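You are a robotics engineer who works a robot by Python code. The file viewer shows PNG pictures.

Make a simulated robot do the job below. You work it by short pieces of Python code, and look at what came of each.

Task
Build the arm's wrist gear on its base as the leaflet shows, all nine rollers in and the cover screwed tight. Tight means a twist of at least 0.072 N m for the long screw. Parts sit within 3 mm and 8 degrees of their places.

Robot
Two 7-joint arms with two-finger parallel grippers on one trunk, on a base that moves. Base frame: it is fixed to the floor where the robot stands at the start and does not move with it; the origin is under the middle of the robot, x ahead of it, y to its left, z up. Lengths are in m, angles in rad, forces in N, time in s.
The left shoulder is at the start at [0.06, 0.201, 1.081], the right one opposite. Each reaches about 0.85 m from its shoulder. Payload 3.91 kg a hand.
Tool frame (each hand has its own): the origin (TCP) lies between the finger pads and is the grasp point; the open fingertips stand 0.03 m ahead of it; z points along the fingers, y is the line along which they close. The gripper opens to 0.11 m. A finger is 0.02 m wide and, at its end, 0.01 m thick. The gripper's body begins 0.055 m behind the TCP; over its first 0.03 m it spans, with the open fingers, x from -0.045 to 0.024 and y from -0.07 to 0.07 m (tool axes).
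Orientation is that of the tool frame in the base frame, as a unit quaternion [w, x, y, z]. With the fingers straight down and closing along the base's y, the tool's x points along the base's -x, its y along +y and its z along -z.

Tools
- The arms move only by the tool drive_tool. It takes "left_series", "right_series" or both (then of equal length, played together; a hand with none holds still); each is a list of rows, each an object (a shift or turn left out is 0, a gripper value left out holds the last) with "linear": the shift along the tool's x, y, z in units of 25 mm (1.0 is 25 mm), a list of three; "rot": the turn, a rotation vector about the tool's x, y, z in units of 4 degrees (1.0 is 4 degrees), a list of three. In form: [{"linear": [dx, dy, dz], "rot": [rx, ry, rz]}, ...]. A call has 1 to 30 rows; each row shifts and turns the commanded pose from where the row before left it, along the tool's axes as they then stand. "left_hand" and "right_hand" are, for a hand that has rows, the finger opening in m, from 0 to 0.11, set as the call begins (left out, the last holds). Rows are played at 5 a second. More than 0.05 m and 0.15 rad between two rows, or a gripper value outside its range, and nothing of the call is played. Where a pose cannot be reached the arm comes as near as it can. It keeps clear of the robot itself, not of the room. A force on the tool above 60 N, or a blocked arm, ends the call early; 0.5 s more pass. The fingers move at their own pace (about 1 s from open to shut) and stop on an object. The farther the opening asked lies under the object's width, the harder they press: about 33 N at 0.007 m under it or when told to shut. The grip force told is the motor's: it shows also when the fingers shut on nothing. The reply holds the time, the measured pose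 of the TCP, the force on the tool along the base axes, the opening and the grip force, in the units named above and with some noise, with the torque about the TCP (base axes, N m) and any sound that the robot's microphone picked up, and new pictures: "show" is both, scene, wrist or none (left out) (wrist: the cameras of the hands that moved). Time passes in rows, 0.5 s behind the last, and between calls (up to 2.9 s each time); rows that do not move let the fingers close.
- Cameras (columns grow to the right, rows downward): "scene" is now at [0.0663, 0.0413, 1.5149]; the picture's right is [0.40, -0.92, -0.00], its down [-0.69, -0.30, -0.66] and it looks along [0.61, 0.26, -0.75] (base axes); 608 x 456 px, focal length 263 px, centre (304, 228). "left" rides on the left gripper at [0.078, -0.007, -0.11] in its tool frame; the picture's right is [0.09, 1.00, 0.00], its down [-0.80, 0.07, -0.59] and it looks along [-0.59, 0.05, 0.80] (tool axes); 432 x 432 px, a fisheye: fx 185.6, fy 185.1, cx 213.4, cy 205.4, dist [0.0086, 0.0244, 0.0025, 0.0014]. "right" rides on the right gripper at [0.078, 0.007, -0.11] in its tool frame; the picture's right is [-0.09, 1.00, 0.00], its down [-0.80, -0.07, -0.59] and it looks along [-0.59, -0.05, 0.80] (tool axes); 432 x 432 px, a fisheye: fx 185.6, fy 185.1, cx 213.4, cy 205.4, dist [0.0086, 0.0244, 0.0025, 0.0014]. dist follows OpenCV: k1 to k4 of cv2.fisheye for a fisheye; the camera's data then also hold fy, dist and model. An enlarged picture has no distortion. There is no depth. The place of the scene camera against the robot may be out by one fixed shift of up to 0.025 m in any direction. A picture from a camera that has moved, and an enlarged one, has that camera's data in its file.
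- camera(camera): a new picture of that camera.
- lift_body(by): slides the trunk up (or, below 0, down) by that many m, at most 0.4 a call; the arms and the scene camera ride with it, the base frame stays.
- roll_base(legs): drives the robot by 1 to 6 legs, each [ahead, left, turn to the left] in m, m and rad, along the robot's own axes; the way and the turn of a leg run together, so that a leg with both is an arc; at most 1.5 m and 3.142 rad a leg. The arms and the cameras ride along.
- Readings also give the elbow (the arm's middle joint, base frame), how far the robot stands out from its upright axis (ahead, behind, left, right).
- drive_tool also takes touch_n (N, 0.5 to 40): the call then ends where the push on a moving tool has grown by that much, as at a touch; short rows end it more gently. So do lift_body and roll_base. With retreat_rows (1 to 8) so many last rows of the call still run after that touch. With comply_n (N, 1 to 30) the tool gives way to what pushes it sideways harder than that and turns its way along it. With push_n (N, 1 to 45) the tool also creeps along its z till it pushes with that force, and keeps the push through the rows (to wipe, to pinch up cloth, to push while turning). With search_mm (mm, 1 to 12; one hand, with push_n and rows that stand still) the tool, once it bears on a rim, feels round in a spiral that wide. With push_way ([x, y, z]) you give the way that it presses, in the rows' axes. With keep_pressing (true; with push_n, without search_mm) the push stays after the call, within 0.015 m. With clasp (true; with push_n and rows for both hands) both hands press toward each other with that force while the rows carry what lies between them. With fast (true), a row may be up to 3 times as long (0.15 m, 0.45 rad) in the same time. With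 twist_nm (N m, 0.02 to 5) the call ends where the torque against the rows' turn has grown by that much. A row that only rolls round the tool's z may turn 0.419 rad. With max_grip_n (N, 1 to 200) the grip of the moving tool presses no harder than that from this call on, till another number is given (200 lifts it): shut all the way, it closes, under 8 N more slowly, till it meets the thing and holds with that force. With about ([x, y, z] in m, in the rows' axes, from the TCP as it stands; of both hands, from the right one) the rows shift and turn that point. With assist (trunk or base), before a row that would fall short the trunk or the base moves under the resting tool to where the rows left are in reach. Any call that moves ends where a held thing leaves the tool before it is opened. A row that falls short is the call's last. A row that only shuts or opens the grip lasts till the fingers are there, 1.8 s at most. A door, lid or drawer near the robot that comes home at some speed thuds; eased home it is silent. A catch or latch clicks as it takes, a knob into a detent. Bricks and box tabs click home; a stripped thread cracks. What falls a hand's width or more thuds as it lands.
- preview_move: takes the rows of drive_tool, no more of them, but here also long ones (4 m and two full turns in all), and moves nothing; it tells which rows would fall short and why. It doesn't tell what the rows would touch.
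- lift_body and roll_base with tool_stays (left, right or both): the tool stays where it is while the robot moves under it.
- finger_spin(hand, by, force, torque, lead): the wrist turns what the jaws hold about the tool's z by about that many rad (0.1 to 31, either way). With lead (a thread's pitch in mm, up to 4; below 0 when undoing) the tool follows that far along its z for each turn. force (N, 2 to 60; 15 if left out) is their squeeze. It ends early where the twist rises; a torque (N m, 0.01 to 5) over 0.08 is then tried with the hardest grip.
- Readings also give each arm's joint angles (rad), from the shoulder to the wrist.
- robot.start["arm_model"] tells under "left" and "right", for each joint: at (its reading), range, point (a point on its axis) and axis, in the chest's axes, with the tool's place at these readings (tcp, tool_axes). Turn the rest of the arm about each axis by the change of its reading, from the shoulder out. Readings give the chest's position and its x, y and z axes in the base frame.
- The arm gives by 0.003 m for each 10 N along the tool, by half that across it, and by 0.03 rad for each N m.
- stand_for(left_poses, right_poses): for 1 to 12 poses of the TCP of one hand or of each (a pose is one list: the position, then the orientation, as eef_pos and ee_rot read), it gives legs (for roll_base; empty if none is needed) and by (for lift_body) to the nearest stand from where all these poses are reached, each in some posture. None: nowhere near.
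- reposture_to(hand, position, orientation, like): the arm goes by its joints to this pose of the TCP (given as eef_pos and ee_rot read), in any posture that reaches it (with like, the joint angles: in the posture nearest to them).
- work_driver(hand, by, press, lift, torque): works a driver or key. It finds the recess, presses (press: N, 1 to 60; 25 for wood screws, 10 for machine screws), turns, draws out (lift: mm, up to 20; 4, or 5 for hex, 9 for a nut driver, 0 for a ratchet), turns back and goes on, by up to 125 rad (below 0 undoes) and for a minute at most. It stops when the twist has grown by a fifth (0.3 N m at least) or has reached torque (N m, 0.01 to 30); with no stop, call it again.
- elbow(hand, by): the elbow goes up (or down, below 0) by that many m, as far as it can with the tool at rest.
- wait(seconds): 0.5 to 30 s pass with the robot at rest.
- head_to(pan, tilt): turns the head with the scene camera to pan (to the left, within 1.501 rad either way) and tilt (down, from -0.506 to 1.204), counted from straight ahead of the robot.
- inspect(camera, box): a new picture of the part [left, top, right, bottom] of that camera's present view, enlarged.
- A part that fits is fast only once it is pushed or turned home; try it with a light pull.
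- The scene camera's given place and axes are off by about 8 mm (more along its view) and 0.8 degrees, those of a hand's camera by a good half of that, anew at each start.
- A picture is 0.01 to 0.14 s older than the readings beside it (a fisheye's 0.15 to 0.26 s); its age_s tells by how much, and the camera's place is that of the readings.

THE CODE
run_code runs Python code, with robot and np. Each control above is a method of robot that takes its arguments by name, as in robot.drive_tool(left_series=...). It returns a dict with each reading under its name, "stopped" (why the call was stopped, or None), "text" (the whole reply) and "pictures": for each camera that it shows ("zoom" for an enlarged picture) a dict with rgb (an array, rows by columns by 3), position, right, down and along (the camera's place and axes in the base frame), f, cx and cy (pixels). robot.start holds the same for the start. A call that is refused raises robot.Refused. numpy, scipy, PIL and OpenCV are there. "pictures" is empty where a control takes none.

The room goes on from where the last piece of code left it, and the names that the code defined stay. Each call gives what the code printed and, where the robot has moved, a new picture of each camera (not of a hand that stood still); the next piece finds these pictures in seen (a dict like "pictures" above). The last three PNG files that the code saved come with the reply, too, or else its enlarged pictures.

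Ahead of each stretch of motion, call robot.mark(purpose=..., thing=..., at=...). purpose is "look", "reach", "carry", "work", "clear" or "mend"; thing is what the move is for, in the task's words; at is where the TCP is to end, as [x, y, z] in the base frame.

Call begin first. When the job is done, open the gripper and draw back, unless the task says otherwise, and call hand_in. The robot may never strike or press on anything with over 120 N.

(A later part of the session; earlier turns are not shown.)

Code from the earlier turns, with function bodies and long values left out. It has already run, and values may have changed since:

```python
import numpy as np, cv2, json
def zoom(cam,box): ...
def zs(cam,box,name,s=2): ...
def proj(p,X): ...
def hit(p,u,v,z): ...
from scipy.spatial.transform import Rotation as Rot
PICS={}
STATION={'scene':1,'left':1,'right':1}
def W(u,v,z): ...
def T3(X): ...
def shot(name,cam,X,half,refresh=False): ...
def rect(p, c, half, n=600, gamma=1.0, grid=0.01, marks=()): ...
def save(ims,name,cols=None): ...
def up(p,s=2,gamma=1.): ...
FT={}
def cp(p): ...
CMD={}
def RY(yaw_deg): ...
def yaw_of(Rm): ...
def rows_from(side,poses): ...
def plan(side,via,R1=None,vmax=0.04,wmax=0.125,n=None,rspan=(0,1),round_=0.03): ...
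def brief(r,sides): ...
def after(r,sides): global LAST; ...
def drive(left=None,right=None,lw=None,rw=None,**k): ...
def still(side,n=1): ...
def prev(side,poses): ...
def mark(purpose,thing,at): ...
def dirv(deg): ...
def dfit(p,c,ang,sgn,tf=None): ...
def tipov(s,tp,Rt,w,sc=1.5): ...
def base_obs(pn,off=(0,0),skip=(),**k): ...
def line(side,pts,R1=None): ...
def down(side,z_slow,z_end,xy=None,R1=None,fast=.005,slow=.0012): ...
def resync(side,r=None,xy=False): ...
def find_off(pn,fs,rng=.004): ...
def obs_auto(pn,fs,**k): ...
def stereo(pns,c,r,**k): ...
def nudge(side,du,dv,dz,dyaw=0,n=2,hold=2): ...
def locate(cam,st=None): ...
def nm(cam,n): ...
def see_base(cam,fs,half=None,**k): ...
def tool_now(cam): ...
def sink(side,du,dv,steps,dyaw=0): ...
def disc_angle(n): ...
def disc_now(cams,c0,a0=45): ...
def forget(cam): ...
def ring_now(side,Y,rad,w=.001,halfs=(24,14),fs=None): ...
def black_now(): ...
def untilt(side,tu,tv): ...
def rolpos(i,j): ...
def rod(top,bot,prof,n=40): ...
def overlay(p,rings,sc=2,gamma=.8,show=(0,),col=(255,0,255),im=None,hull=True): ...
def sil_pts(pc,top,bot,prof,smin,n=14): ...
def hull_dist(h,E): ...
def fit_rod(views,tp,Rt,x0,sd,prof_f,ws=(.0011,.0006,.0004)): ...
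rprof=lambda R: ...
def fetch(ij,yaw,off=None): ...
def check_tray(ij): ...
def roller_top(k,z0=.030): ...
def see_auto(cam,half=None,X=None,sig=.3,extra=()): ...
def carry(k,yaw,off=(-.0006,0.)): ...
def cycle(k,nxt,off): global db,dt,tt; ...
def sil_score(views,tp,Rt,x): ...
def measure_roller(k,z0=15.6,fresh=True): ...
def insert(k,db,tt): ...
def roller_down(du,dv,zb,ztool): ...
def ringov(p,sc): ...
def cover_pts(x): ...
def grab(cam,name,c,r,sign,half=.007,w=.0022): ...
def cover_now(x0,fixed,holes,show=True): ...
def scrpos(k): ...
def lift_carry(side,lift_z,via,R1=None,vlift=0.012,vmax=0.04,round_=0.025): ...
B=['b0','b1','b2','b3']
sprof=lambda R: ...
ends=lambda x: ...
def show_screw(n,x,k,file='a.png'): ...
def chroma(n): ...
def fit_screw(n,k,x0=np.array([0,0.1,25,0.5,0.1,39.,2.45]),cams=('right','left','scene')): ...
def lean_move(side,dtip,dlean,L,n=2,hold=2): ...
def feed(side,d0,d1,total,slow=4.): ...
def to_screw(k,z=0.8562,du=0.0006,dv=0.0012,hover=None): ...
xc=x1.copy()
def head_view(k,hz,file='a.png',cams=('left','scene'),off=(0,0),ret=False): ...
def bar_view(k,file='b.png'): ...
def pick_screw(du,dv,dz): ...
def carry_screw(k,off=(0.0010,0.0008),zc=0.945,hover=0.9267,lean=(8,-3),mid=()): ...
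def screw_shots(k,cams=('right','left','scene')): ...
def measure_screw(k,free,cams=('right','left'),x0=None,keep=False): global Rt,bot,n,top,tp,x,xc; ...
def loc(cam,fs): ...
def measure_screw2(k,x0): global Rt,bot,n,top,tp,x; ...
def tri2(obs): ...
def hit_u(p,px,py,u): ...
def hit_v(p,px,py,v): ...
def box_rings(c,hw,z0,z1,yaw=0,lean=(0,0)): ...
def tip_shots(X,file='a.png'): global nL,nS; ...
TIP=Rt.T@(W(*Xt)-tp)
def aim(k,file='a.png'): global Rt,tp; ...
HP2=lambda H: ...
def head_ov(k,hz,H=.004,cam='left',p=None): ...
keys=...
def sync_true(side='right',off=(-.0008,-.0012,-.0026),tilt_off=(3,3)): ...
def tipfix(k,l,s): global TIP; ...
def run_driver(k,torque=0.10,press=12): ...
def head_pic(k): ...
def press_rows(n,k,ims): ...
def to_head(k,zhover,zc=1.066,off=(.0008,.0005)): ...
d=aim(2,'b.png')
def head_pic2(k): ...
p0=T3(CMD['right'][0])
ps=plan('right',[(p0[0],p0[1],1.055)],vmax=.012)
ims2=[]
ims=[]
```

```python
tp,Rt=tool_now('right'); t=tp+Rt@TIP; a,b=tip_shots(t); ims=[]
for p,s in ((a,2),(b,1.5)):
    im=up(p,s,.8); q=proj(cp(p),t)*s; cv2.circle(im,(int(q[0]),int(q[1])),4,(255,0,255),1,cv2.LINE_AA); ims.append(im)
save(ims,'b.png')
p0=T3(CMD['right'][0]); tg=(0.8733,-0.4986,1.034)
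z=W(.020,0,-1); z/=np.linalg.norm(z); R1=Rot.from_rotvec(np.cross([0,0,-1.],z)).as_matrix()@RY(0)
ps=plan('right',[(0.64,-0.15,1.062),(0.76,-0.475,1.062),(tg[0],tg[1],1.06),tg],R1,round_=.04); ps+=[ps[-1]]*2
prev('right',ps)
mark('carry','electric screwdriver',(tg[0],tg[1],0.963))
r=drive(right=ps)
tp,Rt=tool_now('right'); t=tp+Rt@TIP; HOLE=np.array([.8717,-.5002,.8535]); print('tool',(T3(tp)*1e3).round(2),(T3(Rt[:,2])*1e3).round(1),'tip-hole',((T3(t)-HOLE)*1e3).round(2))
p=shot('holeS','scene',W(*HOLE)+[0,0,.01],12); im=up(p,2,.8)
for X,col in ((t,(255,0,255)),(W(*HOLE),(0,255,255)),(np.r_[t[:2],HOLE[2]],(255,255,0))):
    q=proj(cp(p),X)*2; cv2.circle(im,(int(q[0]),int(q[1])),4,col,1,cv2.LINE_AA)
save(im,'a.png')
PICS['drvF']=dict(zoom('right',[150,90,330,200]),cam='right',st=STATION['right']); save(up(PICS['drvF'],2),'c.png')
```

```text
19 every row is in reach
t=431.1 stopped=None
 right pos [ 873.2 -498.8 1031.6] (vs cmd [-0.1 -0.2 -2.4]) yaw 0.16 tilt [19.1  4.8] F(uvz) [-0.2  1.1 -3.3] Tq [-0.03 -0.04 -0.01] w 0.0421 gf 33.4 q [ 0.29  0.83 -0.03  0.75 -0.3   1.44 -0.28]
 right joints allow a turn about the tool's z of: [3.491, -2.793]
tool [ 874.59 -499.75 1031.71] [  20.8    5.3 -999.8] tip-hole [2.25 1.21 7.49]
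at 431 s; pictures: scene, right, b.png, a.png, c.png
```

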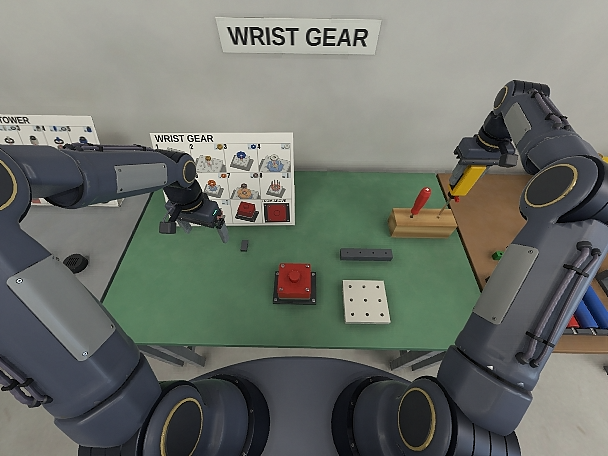

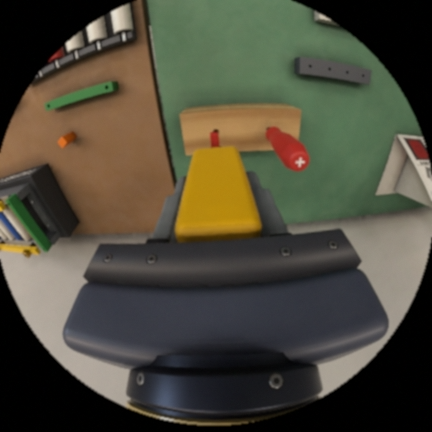

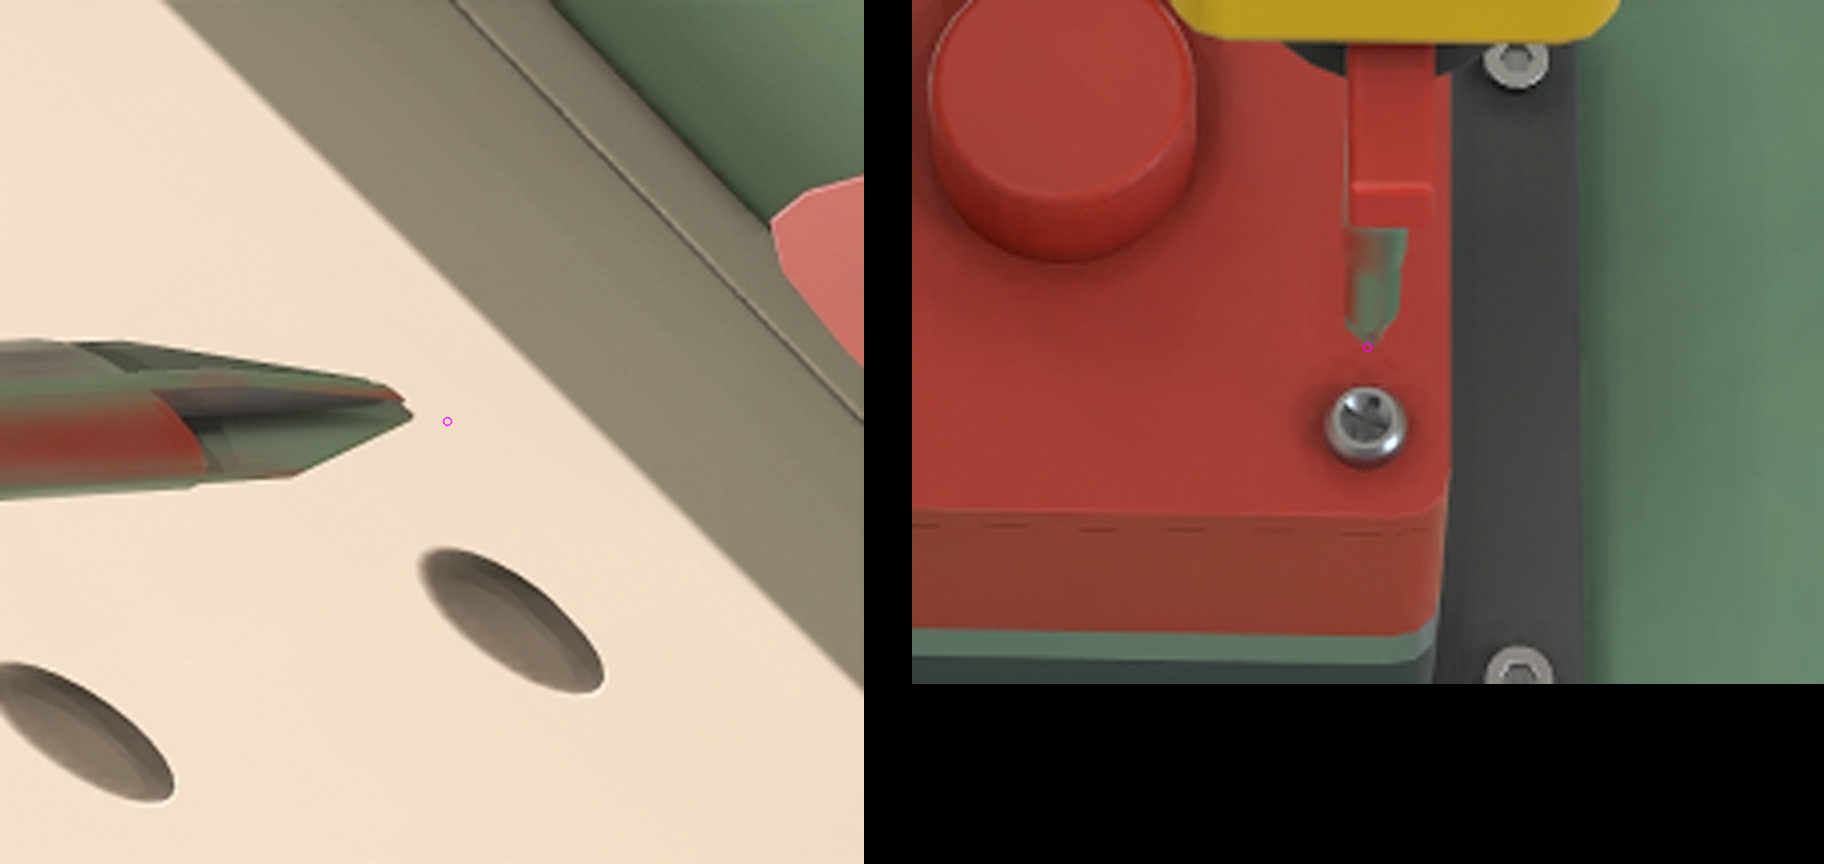

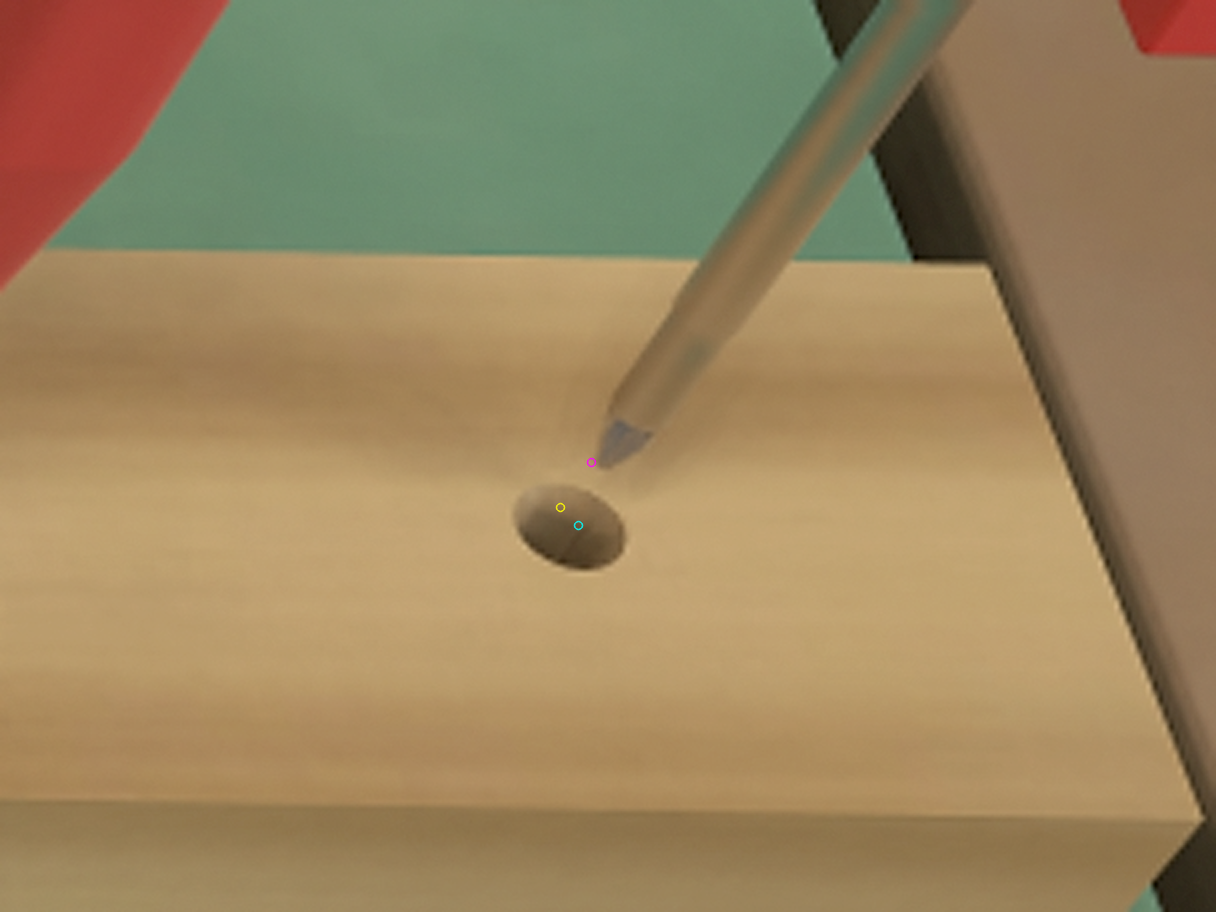

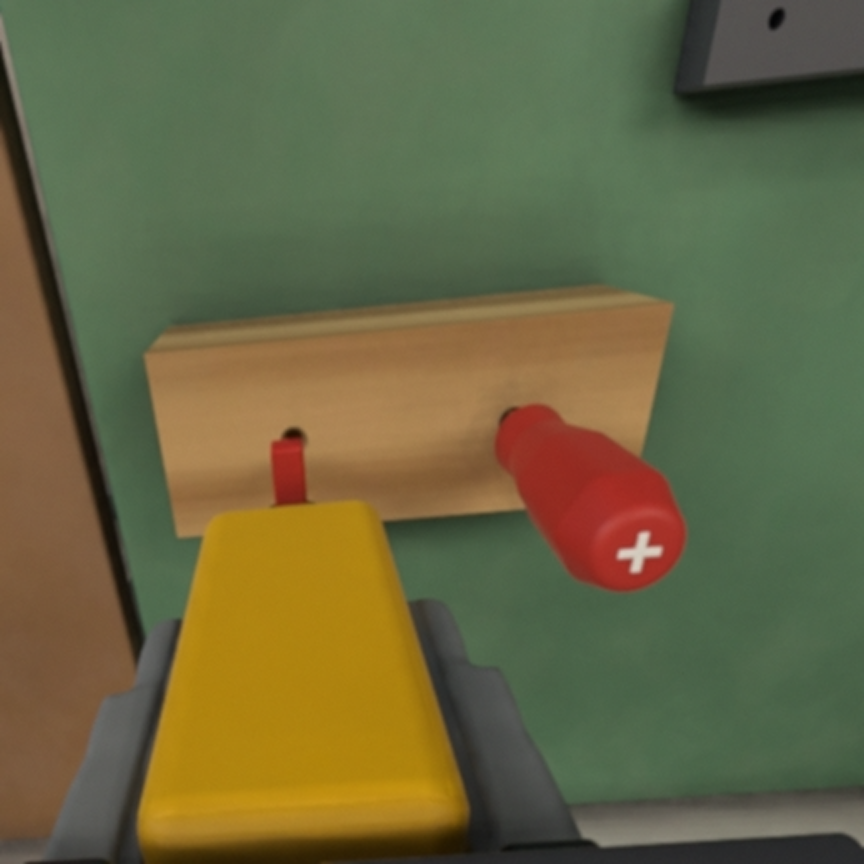

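```python
print('hole by hand camera - tip',((T3(hit(cp(PICS['drvF']),293/2,439/2,.8535))-T3(t))*1e3).round(2))
ps=sink('right',-.0012,-.0002,[(4,2),(62,4.8),(8,1.3)])
r=drive(right=ps,touch_n=4.5)
zs('scene',[405,165,485,230],'a.png',1.5)
```

```text
hole by hand camera - tip [-3.81  0.65 -7.49]
t=436.0 stopped=None
 right pos [ 871.4 -500.1  958. ] (vs cmd [-0.7 -1.3 -2. ]) yaw 0.05 tilt [25.4  5.8] F(uvz) [ 1.7  0.6 -0.7] Tq [ 0.04 -0.12  0.02] w 0.0421 gf 33.3 q [ 0.33  0.88 -0.03  0.88 -0.3   1.25 -0.27]
 right joints allow a turn about the tool's z of: [3.665, -2.967]
at 436 s; pictures: scene, right, a.png
```

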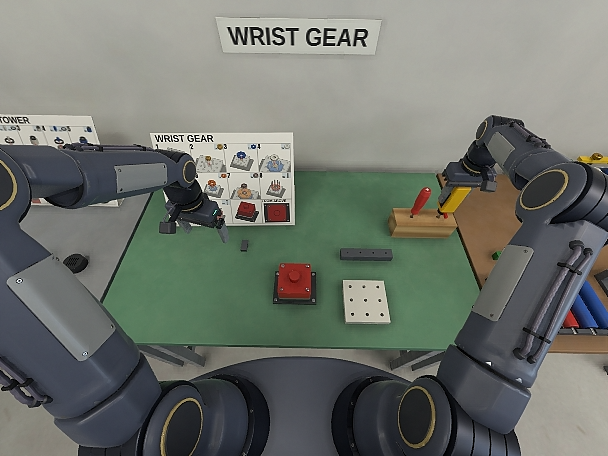

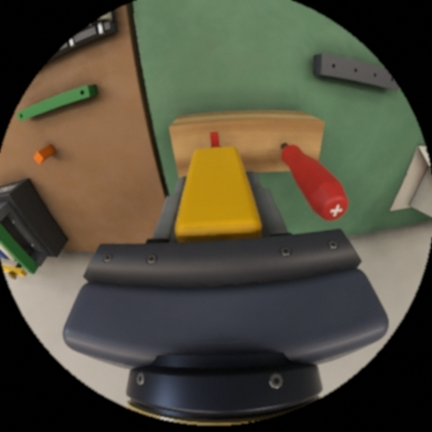

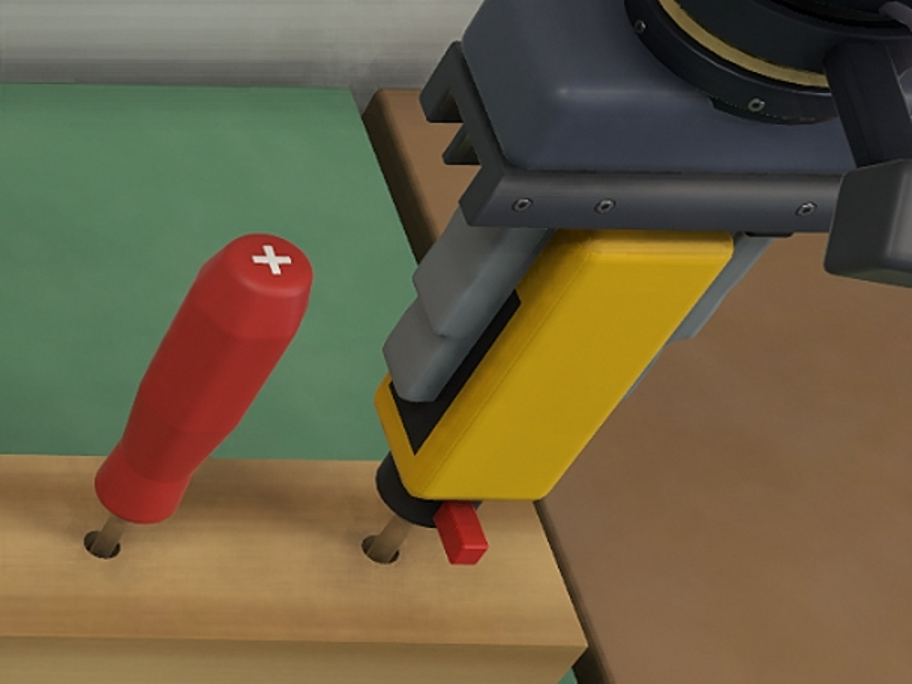

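```python
p0=T3(CMD['right'][0]); tg=(0.74,-0.42,1.07)
mark('clear','electric screwdriver',tg)
r=drive(right=still('right',1),rw=0.07)
ps=lift_carry('right',p0[2]+.03,[(p0[0],p0[1],1.06),(0.80,-0.49,1.07),tg],R1=RY(0),round_=0.04,vlift=.02); ps+=[ps[-1]]*2
prev('right',ps)
r=drive(right=ps)
zs('scene',[385,165,485,240],'a.png',1.5)
zs('scene',[262,250,328,310],'b.png',1.5)
zs('left',[25,105,100,180],'c.png',2)
```

```text
t=436.7 stopped=None
 right pos [ 869.4 -500.1  956.8] (vs cmd [-2.7 -1.3 -3.2]) yaw 0.05 tilt [25.4  5.8] F(uvz) [ 0.6 -0.1  0.3] Tq [-0.01 -0.02  0.  ] w 0.0700 gf 0.1 q [ 0.33  0.88 -0.04  0.89 -0.3   1.24 -0.27]
 right joints allow a turn about the tool's z of: [3.665, -2.967]
15 every row is in reach
t=440.5 stopped=None
 right pos [ 737.9 -420.7 1067.8] (vs cmd [-2.1 -0.7 -2.2]) yaw 0.16 tilt [ 3.9 -0.7] F(uvz) [-0.1 -0.2 -0.4] Tq [ 0.02 -0.02 -0.01] w 0.0700 gf 0.1 q [ 0.19  0.34 -0.    1.51 -0.36  1.24 -0.08]
 right joints allow a turn about the tool's z of: [4.189, -3.142]
at 441 s; pictures: scene, right, a.png, b.png, c.png
```

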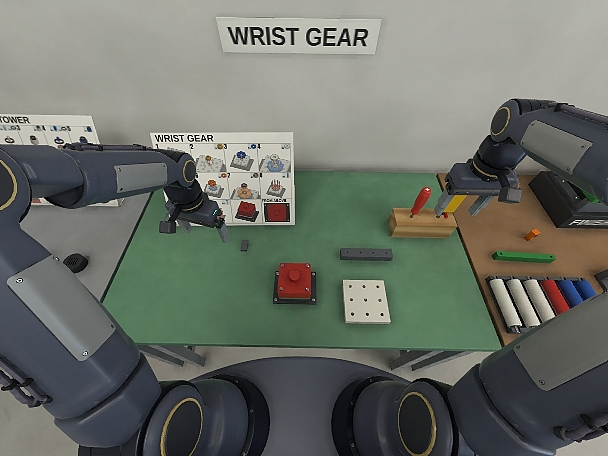

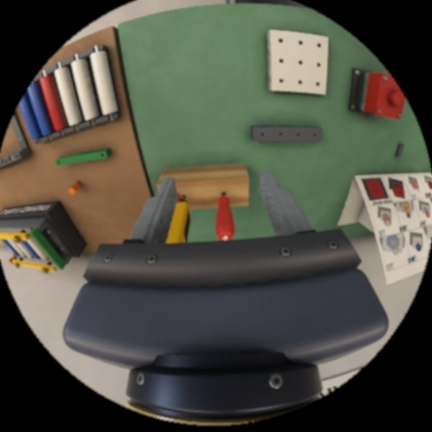

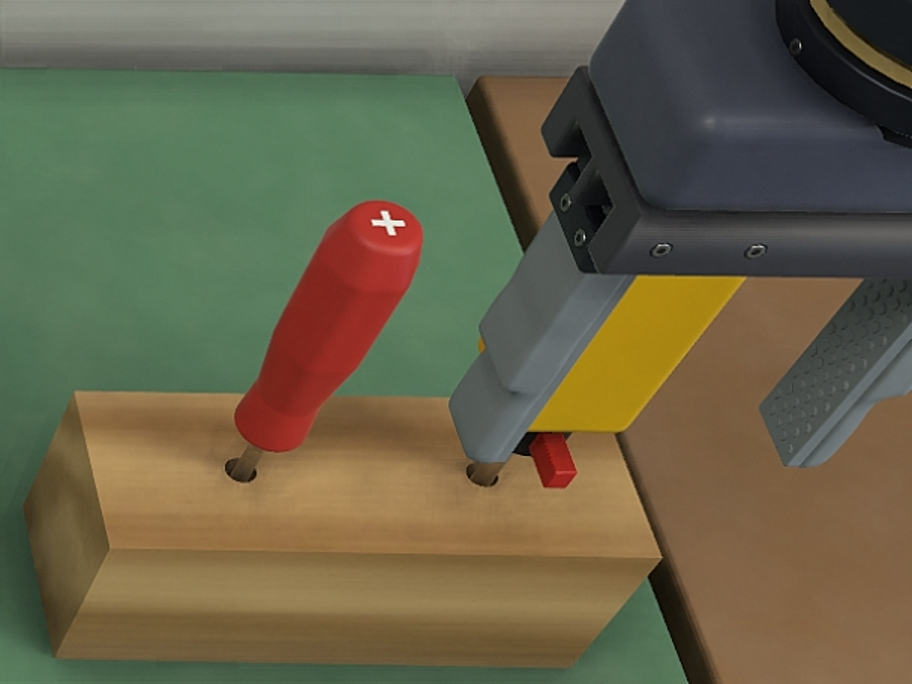

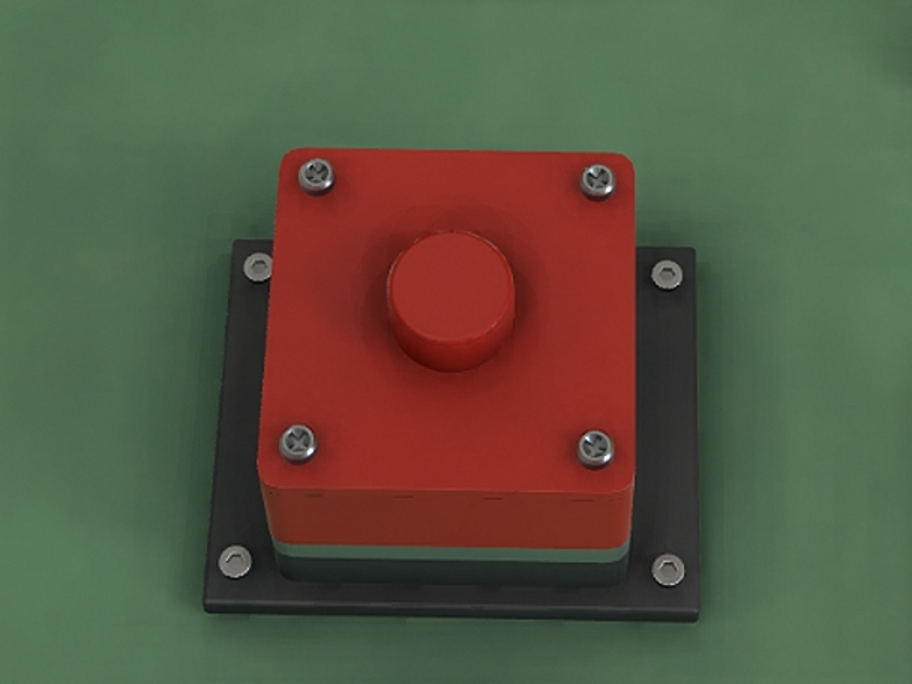

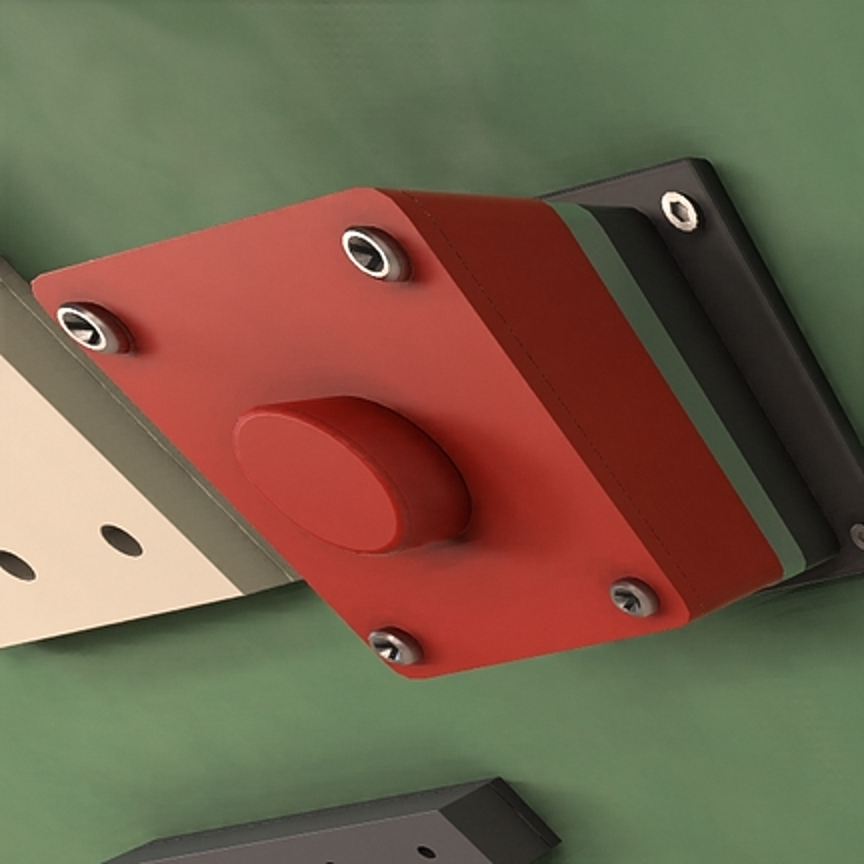

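Request:
hand_in()

```text
Handed in.
```

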